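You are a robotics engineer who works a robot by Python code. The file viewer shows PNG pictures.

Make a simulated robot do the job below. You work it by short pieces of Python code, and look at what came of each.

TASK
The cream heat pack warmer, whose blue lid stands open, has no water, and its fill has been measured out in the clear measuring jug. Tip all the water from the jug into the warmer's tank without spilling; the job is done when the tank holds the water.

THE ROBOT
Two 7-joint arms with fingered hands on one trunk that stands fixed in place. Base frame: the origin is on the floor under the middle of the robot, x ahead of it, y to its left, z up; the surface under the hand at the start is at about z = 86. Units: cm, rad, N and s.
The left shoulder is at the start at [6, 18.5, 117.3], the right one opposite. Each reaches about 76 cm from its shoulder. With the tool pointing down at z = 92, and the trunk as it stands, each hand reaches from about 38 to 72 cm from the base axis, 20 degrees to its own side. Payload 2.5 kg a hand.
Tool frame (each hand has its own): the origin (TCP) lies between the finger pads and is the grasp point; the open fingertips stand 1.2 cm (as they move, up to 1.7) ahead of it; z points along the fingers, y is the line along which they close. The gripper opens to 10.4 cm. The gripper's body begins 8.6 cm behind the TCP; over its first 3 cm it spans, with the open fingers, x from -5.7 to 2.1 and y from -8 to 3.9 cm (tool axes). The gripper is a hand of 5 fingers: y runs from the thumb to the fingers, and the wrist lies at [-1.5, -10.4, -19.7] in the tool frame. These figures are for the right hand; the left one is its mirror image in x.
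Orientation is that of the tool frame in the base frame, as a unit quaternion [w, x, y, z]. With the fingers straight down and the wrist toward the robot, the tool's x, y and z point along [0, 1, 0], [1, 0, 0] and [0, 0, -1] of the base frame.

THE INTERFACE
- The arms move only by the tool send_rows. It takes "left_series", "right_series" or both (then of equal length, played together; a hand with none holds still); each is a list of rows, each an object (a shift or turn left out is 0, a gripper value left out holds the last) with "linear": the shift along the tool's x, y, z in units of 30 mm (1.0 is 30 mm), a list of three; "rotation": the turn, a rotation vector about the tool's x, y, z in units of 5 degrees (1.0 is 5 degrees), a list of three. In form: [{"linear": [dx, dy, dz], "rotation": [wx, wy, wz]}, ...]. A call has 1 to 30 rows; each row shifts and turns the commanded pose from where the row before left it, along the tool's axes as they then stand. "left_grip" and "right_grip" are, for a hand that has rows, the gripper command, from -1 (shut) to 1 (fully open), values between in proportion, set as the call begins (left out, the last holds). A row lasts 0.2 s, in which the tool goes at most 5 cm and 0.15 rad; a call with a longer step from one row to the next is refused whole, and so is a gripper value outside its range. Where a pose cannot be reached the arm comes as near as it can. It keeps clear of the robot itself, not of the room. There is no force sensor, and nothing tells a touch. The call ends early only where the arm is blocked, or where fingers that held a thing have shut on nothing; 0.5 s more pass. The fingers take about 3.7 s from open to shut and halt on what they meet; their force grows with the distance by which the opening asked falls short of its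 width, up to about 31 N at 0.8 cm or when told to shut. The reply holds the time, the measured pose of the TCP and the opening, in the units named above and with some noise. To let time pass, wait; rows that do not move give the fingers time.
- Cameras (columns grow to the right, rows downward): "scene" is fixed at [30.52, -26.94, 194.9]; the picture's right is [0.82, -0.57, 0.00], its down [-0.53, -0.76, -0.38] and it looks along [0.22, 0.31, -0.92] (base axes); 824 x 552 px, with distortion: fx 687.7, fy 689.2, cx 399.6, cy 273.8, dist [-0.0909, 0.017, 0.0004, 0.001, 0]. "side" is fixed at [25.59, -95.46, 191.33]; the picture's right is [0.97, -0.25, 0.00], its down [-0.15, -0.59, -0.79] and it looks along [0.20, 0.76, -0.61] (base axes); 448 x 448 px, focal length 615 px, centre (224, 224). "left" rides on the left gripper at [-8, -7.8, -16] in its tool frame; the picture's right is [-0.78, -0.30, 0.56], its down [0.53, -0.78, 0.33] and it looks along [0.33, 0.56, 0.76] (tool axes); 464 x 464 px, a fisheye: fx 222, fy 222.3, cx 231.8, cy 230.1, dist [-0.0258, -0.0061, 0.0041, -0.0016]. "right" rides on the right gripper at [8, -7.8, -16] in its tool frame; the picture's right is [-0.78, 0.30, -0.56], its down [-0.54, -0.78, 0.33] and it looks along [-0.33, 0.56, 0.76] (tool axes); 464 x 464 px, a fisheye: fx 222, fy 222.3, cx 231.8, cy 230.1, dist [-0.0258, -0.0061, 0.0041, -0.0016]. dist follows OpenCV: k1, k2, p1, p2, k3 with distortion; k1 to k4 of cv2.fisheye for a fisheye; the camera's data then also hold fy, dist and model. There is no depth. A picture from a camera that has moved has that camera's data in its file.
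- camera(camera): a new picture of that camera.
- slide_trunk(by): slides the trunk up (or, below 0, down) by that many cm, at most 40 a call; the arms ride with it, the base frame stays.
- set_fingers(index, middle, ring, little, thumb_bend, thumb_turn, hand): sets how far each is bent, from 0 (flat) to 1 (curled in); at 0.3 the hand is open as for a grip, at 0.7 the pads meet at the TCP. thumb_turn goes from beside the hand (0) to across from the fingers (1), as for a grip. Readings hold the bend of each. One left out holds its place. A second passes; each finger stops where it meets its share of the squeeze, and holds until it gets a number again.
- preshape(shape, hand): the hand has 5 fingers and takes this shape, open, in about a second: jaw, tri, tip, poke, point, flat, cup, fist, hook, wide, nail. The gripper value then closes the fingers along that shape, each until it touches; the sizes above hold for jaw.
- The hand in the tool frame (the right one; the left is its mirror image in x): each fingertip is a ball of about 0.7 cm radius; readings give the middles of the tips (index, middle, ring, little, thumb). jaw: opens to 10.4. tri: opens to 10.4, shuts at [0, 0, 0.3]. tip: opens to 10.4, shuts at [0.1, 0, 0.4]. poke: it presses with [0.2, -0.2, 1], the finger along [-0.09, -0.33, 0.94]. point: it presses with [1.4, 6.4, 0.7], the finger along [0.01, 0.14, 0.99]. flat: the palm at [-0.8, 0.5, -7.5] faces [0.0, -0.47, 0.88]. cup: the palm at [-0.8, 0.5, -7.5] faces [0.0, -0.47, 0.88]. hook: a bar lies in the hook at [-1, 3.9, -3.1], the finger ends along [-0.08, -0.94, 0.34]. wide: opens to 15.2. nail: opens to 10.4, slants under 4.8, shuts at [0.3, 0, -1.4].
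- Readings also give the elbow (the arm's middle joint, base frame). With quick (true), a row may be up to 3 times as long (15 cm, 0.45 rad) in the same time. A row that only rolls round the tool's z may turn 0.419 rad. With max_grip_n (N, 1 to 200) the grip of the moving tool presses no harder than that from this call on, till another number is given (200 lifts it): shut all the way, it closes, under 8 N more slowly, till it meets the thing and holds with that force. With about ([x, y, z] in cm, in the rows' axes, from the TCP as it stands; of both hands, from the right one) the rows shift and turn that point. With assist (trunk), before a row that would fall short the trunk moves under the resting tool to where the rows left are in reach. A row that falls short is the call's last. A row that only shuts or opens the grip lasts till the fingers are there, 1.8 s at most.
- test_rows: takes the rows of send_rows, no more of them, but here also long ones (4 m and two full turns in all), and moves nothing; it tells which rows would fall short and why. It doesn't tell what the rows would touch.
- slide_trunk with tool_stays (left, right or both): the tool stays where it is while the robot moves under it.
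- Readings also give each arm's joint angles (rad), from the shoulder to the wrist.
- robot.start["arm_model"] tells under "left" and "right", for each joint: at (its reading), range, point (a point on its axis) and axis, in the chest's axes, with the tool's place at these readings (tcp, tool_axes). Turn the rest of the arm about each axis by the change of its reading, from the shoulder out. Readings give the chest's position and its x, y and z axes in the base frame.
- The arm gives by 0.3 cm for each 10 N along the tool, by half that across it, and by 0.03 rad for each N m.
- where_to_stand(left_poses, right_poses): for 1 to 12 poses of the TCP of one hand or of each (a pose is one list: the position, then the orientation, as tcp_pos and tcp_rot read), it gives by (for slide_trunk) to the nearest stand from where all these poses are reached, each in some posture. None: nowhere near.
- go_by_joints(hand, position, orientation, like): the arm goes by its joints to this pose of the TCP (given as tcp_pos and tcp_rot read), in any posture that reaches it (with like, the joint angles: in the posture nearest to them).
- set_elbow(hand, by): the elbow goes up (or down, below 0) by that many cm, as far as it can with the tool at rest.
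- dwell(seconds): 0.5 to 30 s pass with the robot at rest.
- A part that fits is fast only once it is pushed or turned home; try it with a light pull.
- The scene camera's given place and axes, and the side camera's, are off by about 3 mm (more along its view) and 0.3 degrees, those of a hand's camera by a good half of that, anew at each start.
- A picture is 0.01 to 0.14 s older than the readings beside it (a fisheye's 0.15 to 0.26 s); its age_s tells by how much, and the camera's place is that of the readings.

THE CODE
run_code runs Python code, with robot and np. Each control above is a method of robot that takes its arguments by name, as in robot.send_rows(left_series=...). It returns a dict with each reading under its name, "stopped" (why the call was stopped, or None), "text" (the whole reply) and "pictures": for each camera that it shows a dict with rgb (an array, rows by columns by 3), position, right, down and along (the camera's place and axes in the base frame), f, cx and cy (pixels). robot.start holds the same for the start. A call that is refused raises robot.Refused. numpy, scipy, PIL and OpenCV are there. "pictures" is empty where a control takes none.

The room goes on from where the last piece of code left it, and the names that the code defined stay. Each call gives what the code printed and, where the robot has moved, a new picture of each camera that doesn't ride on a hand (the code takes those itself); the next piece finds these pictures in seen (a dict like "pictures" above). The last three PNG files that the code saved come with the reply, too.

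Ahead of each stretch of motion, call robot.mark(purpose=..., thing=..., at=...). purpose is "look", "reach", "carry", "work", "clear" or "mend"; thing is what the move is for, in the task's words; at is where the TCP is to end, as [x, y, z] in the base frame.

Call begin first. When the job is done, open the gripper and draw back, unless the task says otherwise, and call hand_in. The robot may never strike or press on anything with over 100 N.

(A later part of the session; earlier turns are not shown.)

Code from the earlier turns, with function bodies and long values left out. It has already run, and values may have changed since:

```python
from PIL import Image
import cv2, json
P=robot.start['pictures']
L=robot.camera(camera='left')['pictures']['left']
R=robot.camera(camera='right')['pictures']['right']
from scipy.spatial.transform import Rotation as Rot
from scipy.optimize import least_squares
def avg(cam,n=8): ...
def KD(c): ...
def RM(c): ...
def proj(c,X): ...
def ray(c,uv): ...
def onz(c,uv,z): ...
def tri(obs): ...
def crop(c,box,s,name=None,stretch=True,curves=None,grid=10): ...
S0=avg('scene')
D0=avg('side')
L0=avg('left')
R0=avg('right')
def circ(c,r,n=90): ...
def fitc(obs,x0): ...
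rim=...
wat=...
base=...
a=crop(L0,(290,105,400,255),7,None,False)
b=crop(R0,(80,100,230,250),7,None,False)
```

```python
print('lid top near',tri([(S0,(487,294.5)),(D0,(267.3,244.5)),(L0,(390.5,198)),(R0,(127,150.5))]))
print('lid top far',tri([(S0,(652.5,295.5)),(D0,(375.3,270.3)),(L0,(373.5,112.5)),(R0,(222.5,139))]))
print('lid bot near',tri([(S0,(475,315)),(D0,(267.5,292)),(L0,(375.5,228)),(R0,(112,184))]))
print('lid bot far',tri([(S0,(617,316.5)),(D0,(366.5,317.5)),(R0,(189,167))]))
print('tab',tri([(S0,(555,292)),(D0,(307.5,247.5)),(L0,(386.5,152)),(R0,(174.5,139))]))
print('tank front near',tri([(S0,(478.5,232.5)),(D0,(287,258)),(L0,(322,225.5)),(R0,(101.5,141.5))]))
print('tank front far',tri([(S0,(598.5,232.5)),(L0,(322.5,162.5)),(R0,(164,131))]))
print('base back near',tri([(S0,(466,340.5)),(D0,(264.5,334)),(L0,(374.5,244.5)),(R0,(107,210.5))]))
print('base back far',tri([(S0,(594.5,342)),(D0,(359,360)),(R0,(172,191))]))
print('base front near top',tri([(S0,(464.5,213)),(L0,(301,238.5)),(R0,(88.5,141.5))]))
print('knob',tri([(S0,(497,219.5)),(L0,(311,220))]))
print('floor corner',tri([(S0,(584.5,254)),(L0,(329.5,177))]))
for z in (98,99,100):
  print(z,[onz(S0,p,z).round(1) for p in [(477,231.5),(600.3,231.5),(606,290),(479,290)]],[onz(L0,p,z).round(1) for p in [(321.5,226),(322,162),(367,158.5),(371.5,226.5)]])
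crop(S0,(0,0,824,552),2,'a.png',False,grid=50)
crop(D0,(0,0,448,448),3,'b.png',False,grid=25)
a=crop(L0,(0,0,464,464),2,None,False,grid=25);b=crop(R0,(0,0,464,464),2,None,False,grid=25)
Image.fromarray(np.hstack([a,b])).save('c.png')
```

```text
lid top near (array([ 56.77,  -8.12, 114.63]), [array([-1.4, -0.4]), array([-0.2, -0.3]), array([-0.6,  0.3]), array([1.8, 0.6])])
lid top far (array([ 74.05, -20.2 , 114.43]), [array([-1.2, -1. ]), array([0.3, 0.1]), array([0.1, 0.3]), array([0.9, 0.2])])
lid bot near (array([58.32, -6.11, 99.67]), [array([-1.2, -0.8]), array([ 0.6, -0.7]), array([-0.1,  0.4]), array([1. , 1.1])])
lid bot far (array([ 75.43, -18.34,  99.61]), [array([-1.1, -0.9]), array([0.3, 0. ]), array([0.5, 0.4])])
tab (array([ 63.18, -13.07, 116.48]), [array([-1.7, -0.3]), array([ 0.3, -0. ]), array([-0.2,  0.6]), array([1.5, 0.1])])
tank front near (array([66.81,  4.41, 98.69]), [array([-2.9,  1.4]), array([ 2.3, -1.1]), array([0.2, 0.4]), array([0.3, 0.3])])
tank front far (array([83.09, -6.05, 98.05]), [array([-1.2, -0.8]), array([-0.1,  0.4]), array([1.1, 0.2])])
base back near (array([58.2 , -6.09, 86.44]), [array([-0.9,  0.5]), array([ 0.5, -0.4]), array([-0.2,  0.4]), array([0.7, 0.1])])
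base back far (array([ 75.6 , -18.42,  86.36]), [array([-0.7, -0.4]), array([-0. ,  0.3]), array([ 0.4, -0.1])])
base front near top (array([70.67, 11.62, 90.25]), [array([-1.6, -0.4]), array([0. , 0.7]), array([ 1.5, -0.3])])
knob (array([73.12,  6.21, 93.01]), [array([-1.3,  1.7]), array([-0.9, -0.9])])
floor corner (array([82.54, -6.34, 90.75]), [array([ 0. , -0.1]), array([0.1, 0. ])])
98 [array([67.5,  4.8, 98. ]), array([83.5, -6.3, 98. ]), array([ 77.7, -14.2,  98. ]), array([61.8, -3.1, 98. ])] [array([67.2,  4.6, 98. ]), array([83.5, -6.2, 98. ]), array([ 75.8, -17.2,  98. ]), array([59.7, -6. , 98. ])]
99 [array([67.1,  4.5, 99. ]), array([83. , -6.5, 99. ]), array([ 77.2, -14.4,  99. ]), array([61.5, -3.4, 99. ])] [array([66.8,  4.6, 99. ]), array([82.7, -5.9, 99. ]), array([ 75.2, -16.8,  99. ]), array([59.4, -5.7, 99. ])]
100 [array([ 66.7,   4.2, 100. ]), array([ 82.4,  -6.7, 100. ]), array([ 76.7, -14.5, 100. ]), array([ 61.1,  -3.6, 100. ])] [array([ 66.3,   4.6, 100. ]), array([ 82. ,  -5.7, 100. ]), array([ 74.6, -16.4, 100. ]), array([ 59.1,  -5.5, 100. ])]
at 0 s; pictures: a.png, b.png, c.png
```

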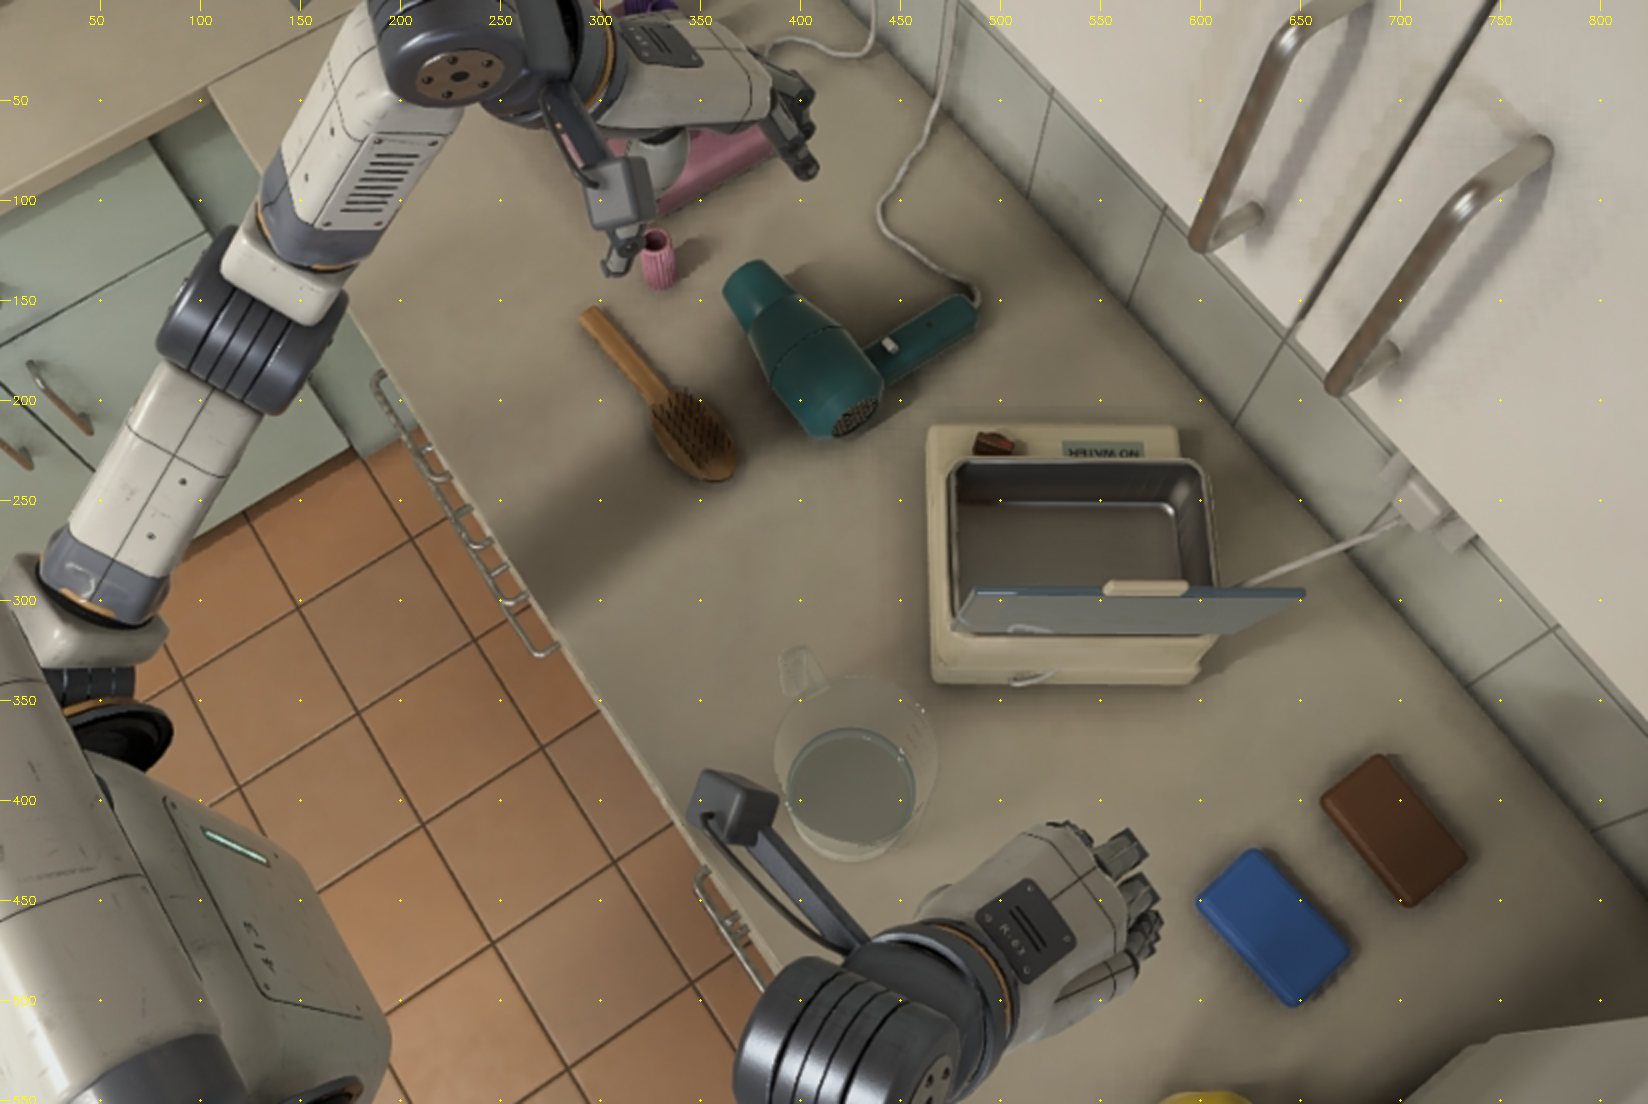

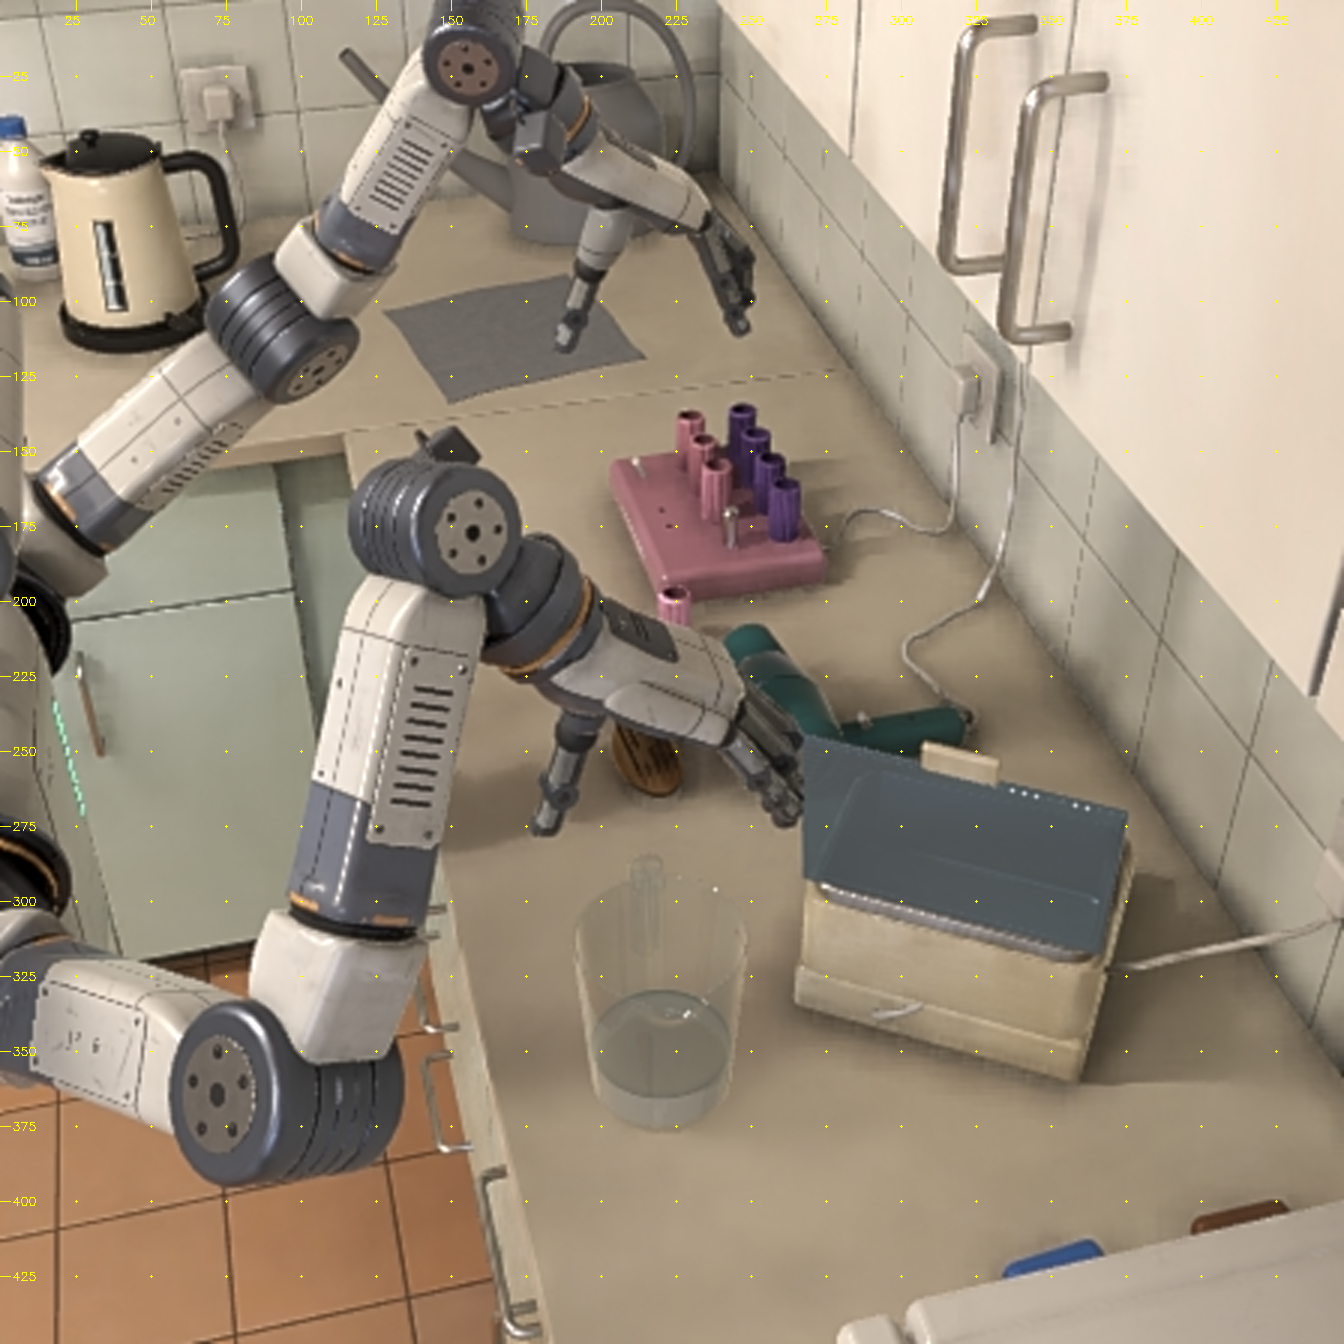

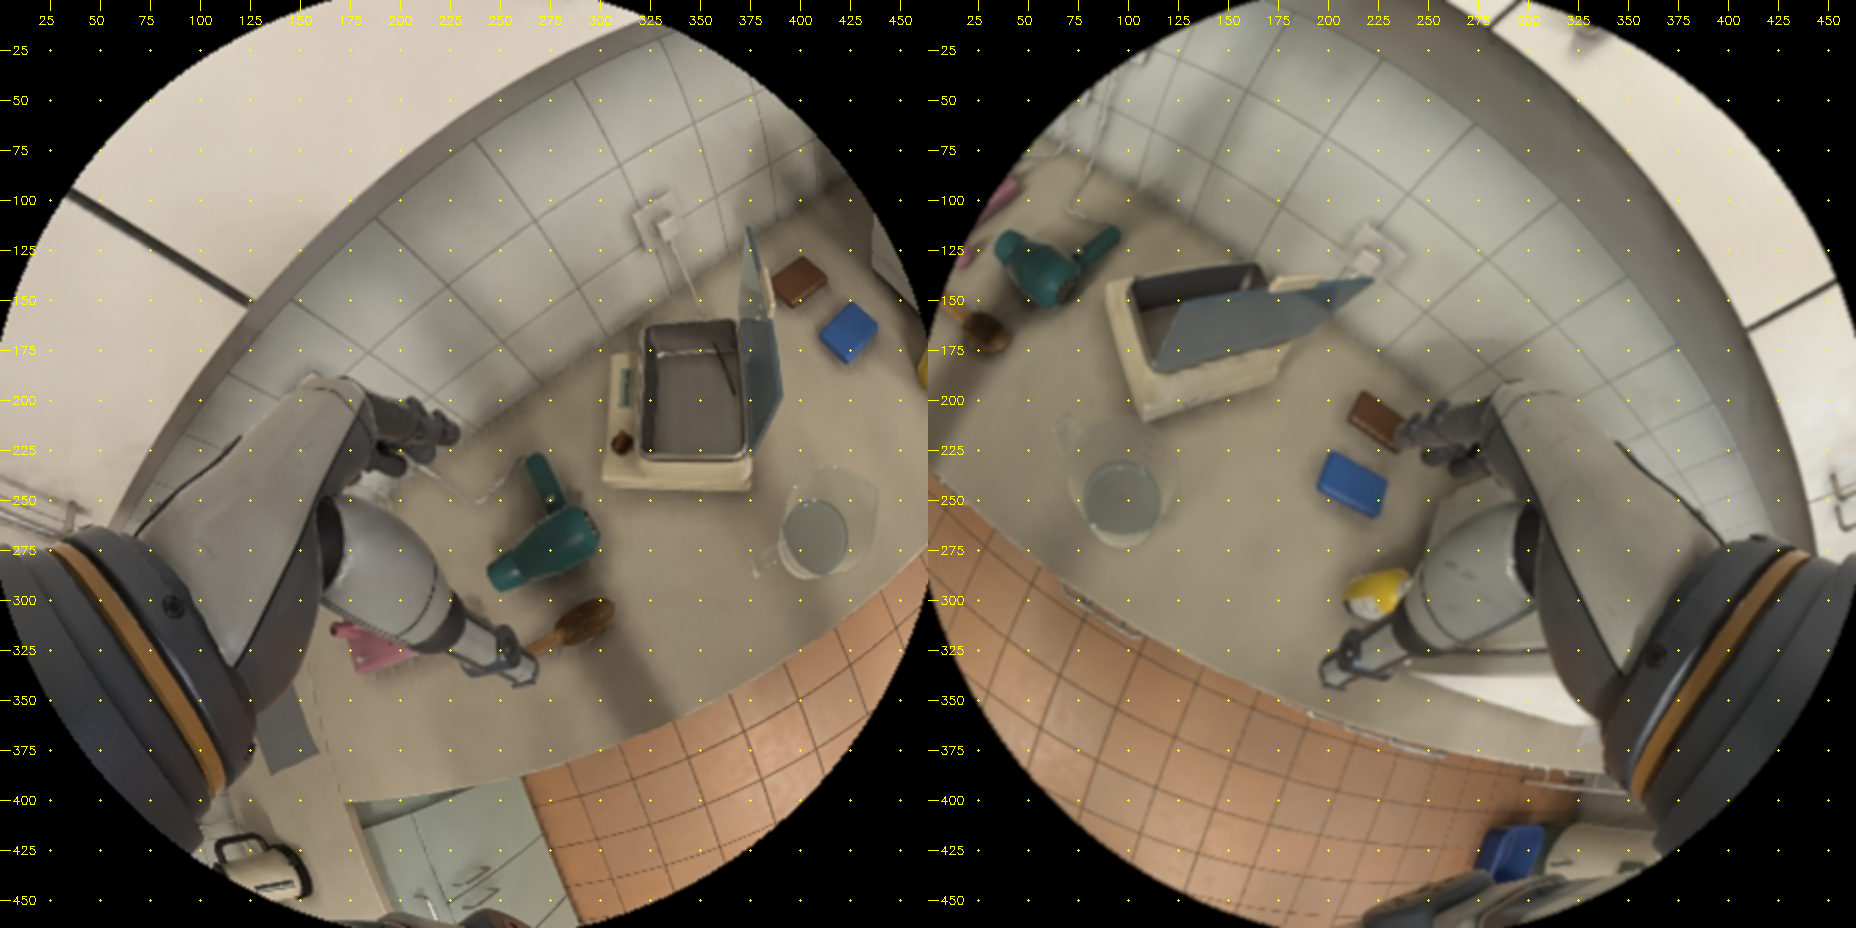

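```python
print('cab handle1 bottom',tri([(S0,(600,122)),(D0,(316.5,88))]))
print('cab handle2 bottom',tri([(S0,(668,193)),(D0,(336.5,111))]))
print('cab handle1 root',tri([(S0,(627,106)),(D0,(337,88))]))
print('cab handle2 root',tri([(S0,(695,175)),(D0,(356,110))]))
print('door gap bottom',tri([(S0,(648,163)),(L0,(126,152))]))
print('brush head',tri([(S0,(357,238)),(D0,(219,264)),(L0,(306,302))]))
print('dryer',tri([(S0,(372,135)),(D0,(248,211)),(L0,(247,288))]))
print('dryer rear',tri([(S0,(427,207)),(L0,(296,261))]))
print('curler',tri([(S0,(327,121)),(D0,(225,198))]))
print('edge',[onz(S0,p,86).round(1) for p in [(176,158),(280,325),(385,480)]])
print('wall',[onz(S0,p,86).round(1) for p in [(515,98),(617,212),(733,343)]])
def Rq(q): return Rot.from_quat([q[1],q[2],q[3],q[0]]).as_matrix()
def qR(R):
    q=Rot.from_matrix(R).as_quat(); return [float(q[3]),float(q[0]),float(q[1]),float(q[2])]
st=robot.start
def toolgrid(st,h,x=0):
    p=np.array(st[h+'_tcp_pos']);R=Rq(st[h+'_tcp_rot'])
    G=np.array([[x,y,z] for y in range(-8,9,2) for z in range(-12,3,2)])
    return [(p+G@R.T,(0,255,0)),(p+np.array(st[h+'_fingertips'])@R.T,(255,0,0)),(p[None],(0,0,255))]
crop(D0,(150,170,285,290),9,'a.png',False,toolgrid(st,'right'),grid=0)
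crop(D0,(150,10,270,130),9,'b.png',False,toolgrid(st,'left'),grid=0)
crop(L0,(100,170,300,370),5,'c.png',False,toolgrid(st,'left'),grid=0)
```

```text
cab handle1 bottom (array([ 63.44,  -9.11, 147.19]), [array([ 0.2, -0.2]), array([-0.1,  0.1])])
cab handle2 bottom (array([ 63.51, -17.32, 147.14]), [array([ 0.3, -0.2]), array([-0.2,  0.1])])
cab handle1 root (array([ 67.05,  -8.96, 146.62]), [array([ 1.3, -1.1]), array([-0.7,  0.5])])
cab handle2 root (array([ 66.76, -17.33, 146.88]), [array([ 0.4, -0.3]), array([-0.2,  0.1])])
door gap bottom (array([ 54.69,  -4.12, 149.79]), [array([-163.1,  -51.6]), array([ 188.2, -198.8])])
brush head (array([54.03, 19.24, 86.75]), [array([1.4, 0.7]), array([ 0.8, -0.4]), array([-0.1,  1.4])])
dryer (array([65.58, 32.46, 91.98]), [array([-2.1,  1.9]), array([ 1.1, -0.4]), array([-0.4, -0.5])])
dryer rear (array([65.91, 15.87, 90.47]), [array([-1.1,  1. ]), array([-0.5, -0.7])])
curler (array([60.88, 39.56, 92.19]), [array([-1. ,  0.6]), array([ 0.7, -0.2])])
edge [array([35.4, 53.1, 86. ]), array([34.7, 13.9, 86. ]), array([ 34.9, -16.8,  86. ])]
wall [array([95.6, 27.3, 86. ]), array([95.2, -2.5, 86. ]), array([ 95. , -32.3,  86. ])]
at 0 s; pictures: a.png, b.png, c.png
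```

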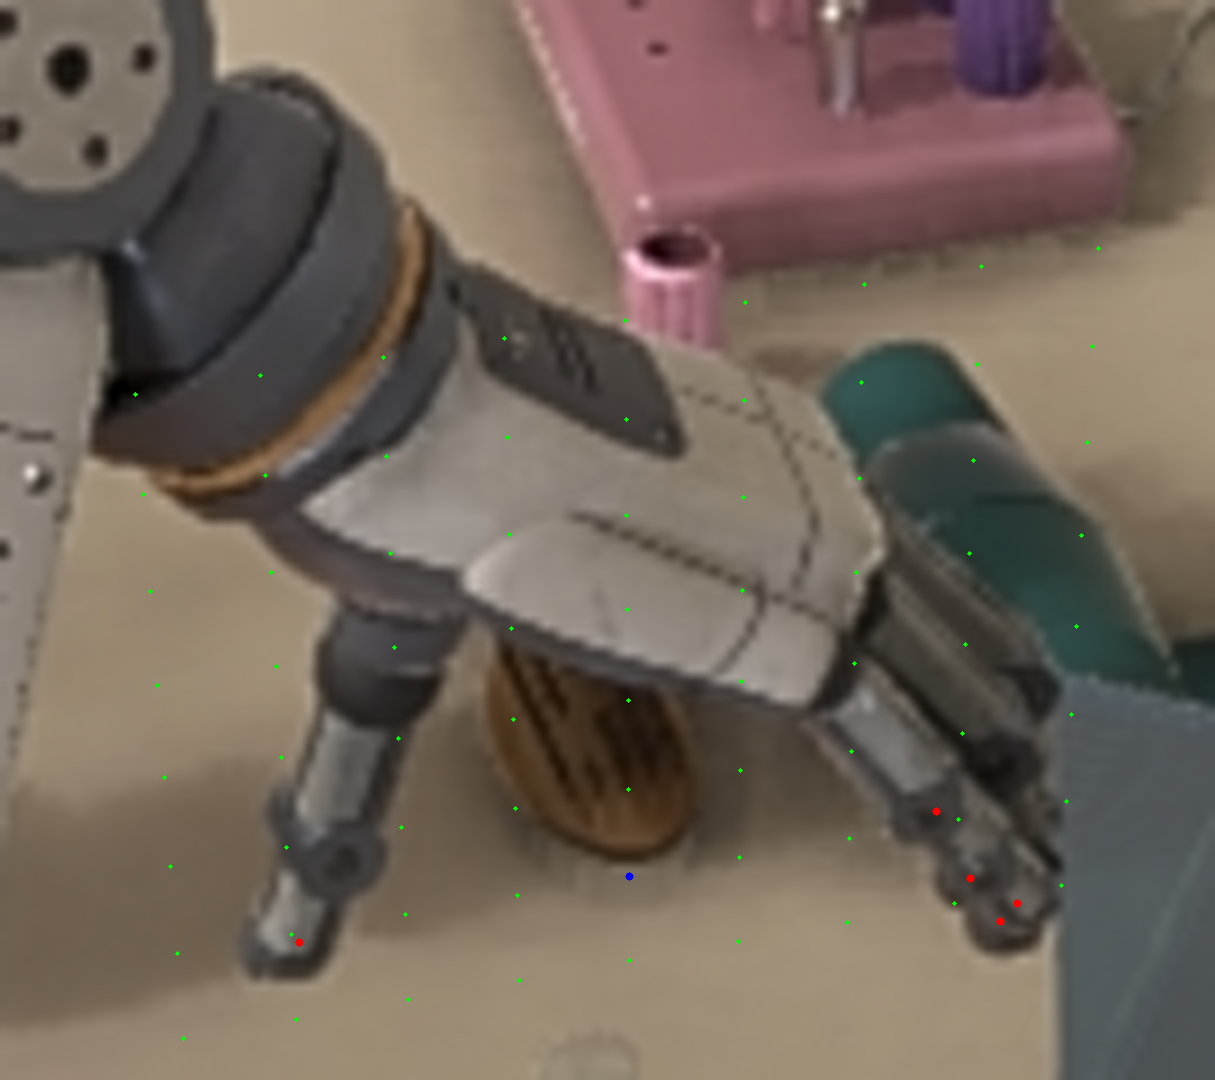

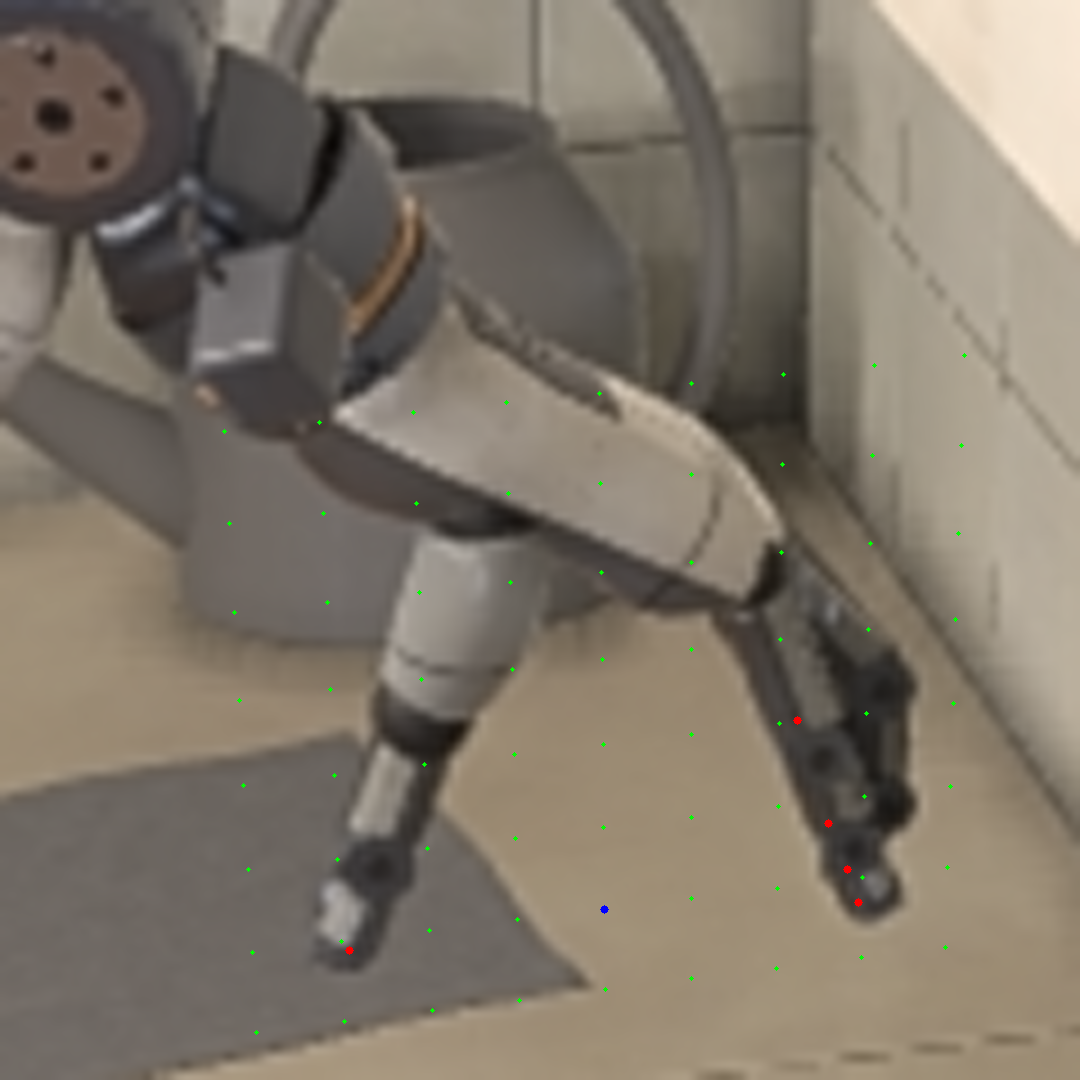

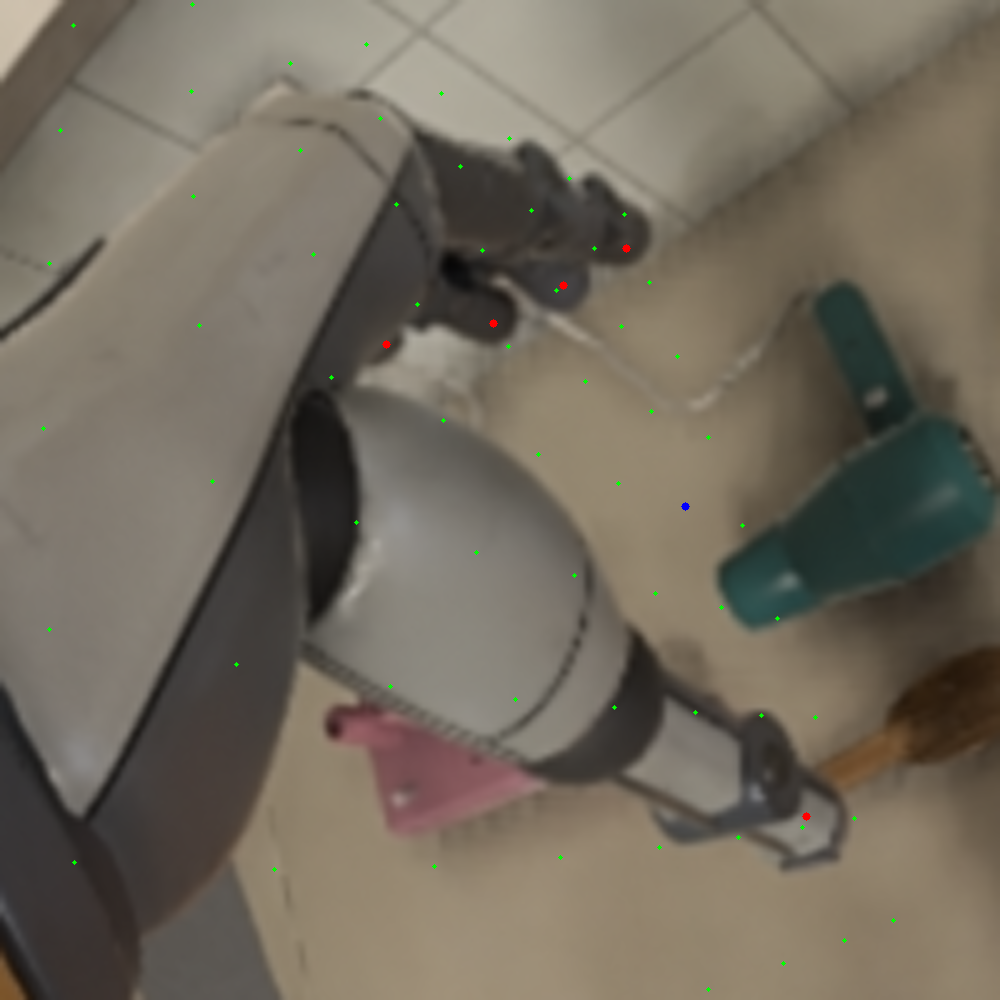

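```python
d=ray(S0,(648,163));print('cab bottom',S0['position']+d*(67.3-S0['position'][0])/d[0])
AM=robot.start['arm_model']['left']
def fk(q,chest=np.array([-0.08,-0.04,117.23])):
    R=np.eye(3);t=np.zeros(3);pts=[]
    for i in range(7):
        p=np.array(AM['point'][i]);a=np.array(AM['axis'][i]);a=a/np.linalg.norm(a)
        pts.append(R@p+t+chest)
        Ri=Rot.from_rotvec(a*(q[i]-AM['at'][i])).as_matrix()
        t=R@(p-Ri@p)+t;R=R@Ri
    return R@np.array(AM['tcp'])+t+chest,R@np.array(AM['tool_axes']).T,np.array(pts)
for j4 in (0.035,0.2,0.4,0.6,0.8):
    q=np.array(AM['at']);q[3]=j4;P_=fk(q)[2];print(j4,np.linalg.norm(P_[5]-P_[1]))
rad=np.radians
def Rz(a): return Rot.from_euler('z',a,degrees=True).as_matrix()
def Ry(a): return Rot.from_euler('y',a,degrees=True).as_matrix()
def Rx(a): return Rot.from_euler('x',a,degrees=True).as_matrix()
# jug frame: origin base centre, x to the spout, z up
J0=np.array([46.87,-10.06,86.0]);psi0=-97.5
LIP=np.array([7.2,0,14.3])
B=np.array([[0,0,1],[0,1,0],[-1,0,0.]])  # tool axes (columns) in jug frame for alpha=0
def graspT(alpha,bar=(0,-2.2),h=10.3):
    R=Rz(alpha)@B; p=np.array([-9.35,0,h])-R@np.array([0,bar[0],bar[1]]); return p,R
def pourpose(lip,psi,tilt,roll,G):
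    RJ=Rz(psi)@Ry(tilt)@Rz(roll); o=np.array(lip)-RJ@LIP
    return o+RJ@G[0],RJ@G[1]
WR=np.array([1.5,-10.4,-19.7]);CAM=np.array([-8,-7.8,-16.])
TC=np.array([71.1,-6.1,99]);U=np.array([.82,-.572,0]);V=np.array([.572,.82,0])
lip=TC-4.5*U+1.8*V+[0,0,3];print(lip)
for al in (5,10,15):
  G=graspT(al)
  for psi in (-90,-98,-108):
    for roll in (0,5,10):
        out=[]
        for tilt in (60,90,105):
            p,R=pourpose(lip,psi,tilt,roll,G);w=p+R@WR
            out.append((round(np.linalg.norm(w-[6,18.5,117.3]),1),round(np.linalg.norm(w-[6,18.5,127.3]),1)))
        print(al,psi,roll,np.array(out).ravel(),w.round(1),(p+R@CAM).round(1))
```

```text
cab bottom [ 67.3        -13.12236842 142.52219947]
0.035 53.06077978811007
0.2 53.134020268327724
0.4 52.738535923128524
0.6 51.816298677936174
0.8 50.37653379329037
[ 68.4396  -2.05   102.    ]
5 -90 0 [51.7 50.6 55.7 53.3 58.7 56.5] [ 56.6  -5.3 135.4] [ 59.5 -13.6 129.6]
5 -90 5 [48.7 47.7 52.7 50.5 55.8 53.6] [ 53.7  -5.  134.3] [ 56.9 -13.3 128.7]
5 -90 10 [45.8 45.  49.8 47.7 52.9 50.9] [ 51.   -4.6 132.9] [ 54.5 -13.1 127.6]
5 -98 0 [54.7 53.7 56.1 53.7 57.8 55.5] [ 56.2  -3.6 135.4] [ 57.9 -12.2 129.6]
5 -98 5 [51.7 50.8 53.  50.8 54.8 52.5] [ 53.4  -2.9 134.3] [ 55.5 -11.6 128.7]
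5 -98 10 [48.7 48.  50.  47.9 51.7 49.7] [ 50.8  -2.2 132.9] [ 53.1 -11.  127.6]
5 -108 0 [58.8 57.8 56.9 54.7 56.9 54.6] [ 56.1  -1.5 135.4] [ 56.3 -10.2 129.6]
5 -108 5 [55.8 55.  53.9 51.7 53.8 51.6] [ 53.5  -0.3 134.3] [ 54.   -9.2 128.7]
5 -108 10 [52.8 52.2 50.9 48.8 50.8 48.7] [ 51.    0.9 132.9] [ 51.7  -8.2 127.6]
10 -90 0 [50.1 49.2 54.  51.8 57.1 54.9] [ 55.2  -5.  134.3] [ 58.4 -13.4 128.8]
10 -90 5 [47.2 46.4 51.2 49.1 54.2 52.2] [ 52.4  -4.7 133.1] [ 55.9 -13.1 127.8]
10 -90 10 [44.4 43.9 48.4 46.5 51.4 49.6] [ 49.8  -4.3 131.6] [ 53.5 -12.8 126.7]
10 -98 0 [53.1 52.2 54.4 52.2 56.1 53.9] [ 54.9  -3.1 134.3] [ 56.9 -11.9 128.8]
10 -98 5 [50.1 49.4 51.4 49.4 53.1 51.1] [ 52.2  -2.4 133.1] [ 54.5 -11.3 127.8]
10 -98 10 [47.3 46.8 48.5 46.6 50.2 48.3] [ 49.7  -1.7 131.6] [ 52.2 -10.6 126.7]
10 -108 0 [57.1 56.3 55.3 53.1 55.2 53. ] [ 54.9  -0.8 134.3] [ 55.4  -9.7 128.8]
10 -108 5 [54.2 53.6 52.3 50.3 52.2 50.1] [ 52.4   0.4 133.1] [ 53.1  -8.7 127.8]
10 -108 10 [51.3 50.9 49.4 47.6 49.3 47.4] [ 50.    1.6 131.6] [ 50.9  -7.7 126.7]
15 -90 0 [48.6 47.9 52.5 50.5 55.5 53.5] [ 53.9  -4.7 133.1] [ 57.3 -13.1 127.9]
15 -90 5 [45.9 45.3 49.7 47.9 52.7 50.9] [ 51.2  -4.3 131.8] [ 54.9 -12.8 126.8]
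15 -90 10 [43.2 43.  47.  45.4 50.  48.4] [ 48.7  -3.9 130.2] [ 52.7 -12.5 125.6]
15 -98 0 [51.6 50.8 52.8 50.8 54.5 52.4] [ 53.6  -2.6 133.1] [ 55.9 -11.5 127.9]
15 -98 5 [48.7 48.2 49.9 48.1 51.6 49.7] [ 51.1  -1.9 131.8] [ 53.6 -10.9 126.8]
15 -98 10 [45.9 45.7 47.1 45.5 48.7 47.1] [ 48.7  -1.2 130.2] [ 51.4 -10.2 125.6]
15 -108 0 [55.6 54.9 53.7 51.7 53.6 51.6] [ 5.380e+01 -1.000e-01  1.331e+02] [ 54.5  -9.2 127.9]
15 -108 5 [52.7 52.3 50.8 49.  50.7 48.8] [ 51.4   1.1 131.8] [ 52.3  -8.1 126.8]
15 -108 10 [49.9 49.7 48.  46.4 47.9 46.2] [ 49.1   2.3 130.2] [ 50.2  -7.1 125.6]
at 0 s; pictures: none, as the robot has not moved
```

```python
from scipy.spatial.transform import Slerp, RotationSpline
from scipy.interpolate import CubicSpline, PchipInterpolator
cmd=(np.array(st['left_tcp_pos']),Rq(st['left_tcp_rot']))
def mkrows(poses,start=None):
    p,R=start or cmd;rows=[]
    for p2,R2 in poses:
        rows.append({'linear':[float(x) for x in R.T@(p2-p)/3],'rotation':[float(x) for x in Rot.from_matrix(R.T@R2).as_rotvec(degrees=True)/5]});p,R=p2,R2
    return rows
al=12;G=graspT(al)
RJ0=Rz(psi0)
gp,gR=J0+RJ0@G[0],RJ0@G[1]
sd=RJ0[:,0]
pre=(gp-sd*6.5+[0,0,0.5],gR)
print(gp,pre[0],qR(gR), pre[0]+gR@WR, pre[0]+gR@CAM)
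lip=TC-4.8*U+1.6*V+[0,0,3]
path=[pre,(gp,gR),(gp+[0,3,8],gR),pourpose([50,-2,108],-95,5,0,G),pourpose([62,2,110],-93,30,5,G),pourpose(lip+[0,0,1],-93,60,10,G),pourpose(lip,-93,90,10,G),pourpose(lip,-93,106,10,G)]
r=robot.test_rows(left_series=mkrows(path));print(r['text'])
print(robot.where_to_stand(left_poses=[list(map(float,p))+qR(R) for p,R in path])['text'])
```

```text
[48.26302991 -2.98320868 96.3       ] [49.11145016  3.46118292 96.8       ] [0.5192444259998957, 0.4799846102408271, 0.5192444259998957, -0.4799846102408271] [37.1978657 22.2844798 95.3      ] [ 40.08014942  18.79987931 104.8       ]
every row is in reach
left fingertips at the last pose, as now bent (base frame): [[71.5, -3.4, 118.5], [71.7, -1.8, 118.9], [71.7, -0.2, 119.8], [70.8, 0.8, 121.8], [60.7, -1.1, 114.6]]
by: 0.0
at 0 s; pictures: scene, side
```

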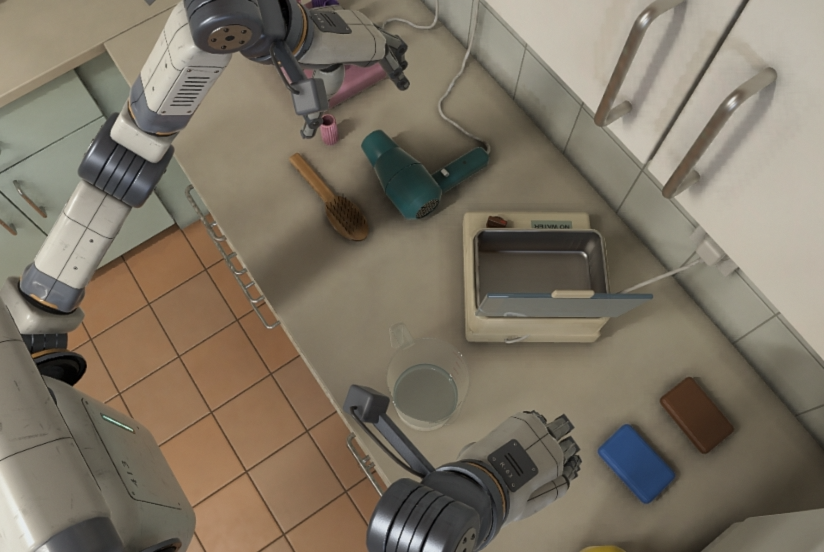

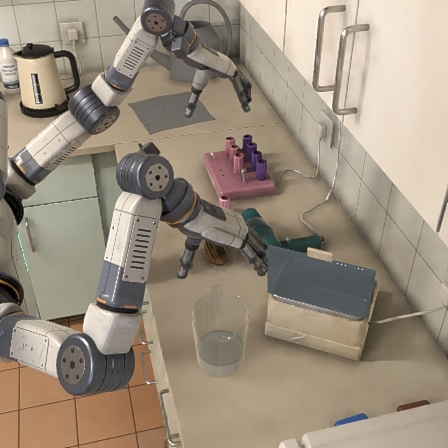

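```python
def ease(n): 
    s=np.arange(1,n+1)/n; return 3*s**2-2*s**3
def bez(P,s):
    P=[np.array(p,float) for p in P]
    while len(P)>1: P=[(1-s)*a+s*b for a,b in zip(P[:-1],P[1:])]
    return P[0]
def slerp(Ra,Rb,s): return Ra@Rot.from_rotvec(Rot.from_matrix(Ra.T@Rb).as_rotvec()*s).as_matrix()
def show(r):
    for k in ['stopped','t','left_tcp_pos','left_tcp_rot','left_gripper_width','left_bend','left_fingertips','left_joint angles','left_elbow','chest position']: print(k,r.get(k))
    print('err',(np.array(r['left_tcp_pos'])-cmd[0]).round(2),Rot.from_matrix(cmd[1].T@Rq(r['left_tcp_rot'])).as_rotvec(degrees=True).round(2))
def go(poses,**kw):
    global cmd,st
    st=robot.send_rows(left_series=mkrows(poses),**kw);cmd=poses[-1];show(st);return st
robot.mark(purpose='reach',thing='measuring jug',at=[float(x) for x in gp])
p0,Ra=cmd
poses=[(bez([p0,pre[0]-sd*7+[0,0,5],pre[0]],s),slerp(Ra,gR,s)) for s in ease(22)]
print(robot.test_rows(left_series=mkrows(poses))['text'])
r=go(poses,left_grip=0.0)
print(r['text'])
S1=avg('scene');D1=avg('side');L1=avg('left')
crop(S1,(300,210,480,440),5,'a.png',(40,190),toolgrid(st,'left'))
crop(D1,(160,215,280,385),7,'b.png',(40,200))
crop(L1,(130,100,400,370),4,'c.png',(40,210),toolgrid(st,'left')[1:],grid=20)
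```

```text
every row is in reach
left fingertips at the last pose, as now bent (base frame): [[54.9, 3.7, 97.5], [55.0, 3.6, 95.8], [55.1, 4.0, 94.1], [54.6, 5.9, 92.6], [43.2, 2.8, 96.9]]
stopped None
t 4.9
left_tcp_pos [49.24, 3.5, 96.94]
left_tcp_rot [0.516, 0.48, 0.52, -0.482]
left_gripper_width 5.16
left_bend [0.5, 0.5, 0.5, 0.5, 0.5, 1.0]
left_fingertips [[-0.59, 3.29, 0.42], [1.07, 3.31, 0.43], [2.69, 3.29, 0.05], [4.22, 3.58, -1.19], [0.0, -3.42, 0.28]]
left_joint angles [0.223, 0.552, -0.414, 1.688, 1.948, -0.445, 0.237]
left_elbow [12.97, 31.84, 94.85]
chest position [0.02, -0.04, 117.14]
err [0.13 0.04 0.14] [ 0.26  0.13 -0.34]
t: 4.9
left_tcp_pos: [49.24, 3.5, 96.94]
left_tcp_rot: [0.516, 0.48, 0.52, -0.482]
left_gripper_width: 5.16
left_shape: jaw
left_bend: [0.5, 0.5, 0.5, 0.5, 0.5, 1.0]
left_fingertips: [[-0.59, 3.29, 0.42], [1.07, 3.31, 0.43], [2.69, 3.29, 0.05], [4.22, 3.58, -1.19], [0.0, -3.42, 0.28]]
left_joint angles: [0.223, 0.552, -0.414, 1.688, 1.948, -0.445, 0.237]
left_elbow: [12.97, 31.84, 94.85]
right_tcp_pos: [42.92, -25.33, 126.71]
right_tcp_rot: [0.0, 0.707, 0.707, 0.0]
right_gripper_width: 10.38
right_shape: jaw
right_bend: [0.3, 0.3, 0.3, 0.3, 0.3, 0.97]
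right_fingertips: [[0.56, 5.77, 0.23], [-1.11, 5.89, 0.41], [-2.73, 5.94, 0.0], [-4.34, 5.67, -1.88], [0.03, -5.87, 0.25]]
right_joint angles: [1.969, 0.887, -0.932, 1.573, -1.742, 2.011, -2.546]
right_elbow: [22.5, -38.61, 125.4]
left joints allow a turn about the tool's z of: [1.396, -0.175]
trunk travel left (down, up): [-56.8, 37.2]
chest position: [0.02, -0.04, 117.14]
chest axes: [[1.0, 0.0, 0.0], [0.0, 1.0, 0.0], [0.0, 0.0, 1.0]]
at 5 s; pictures: scene, side, a.png, b.png, c.png
```

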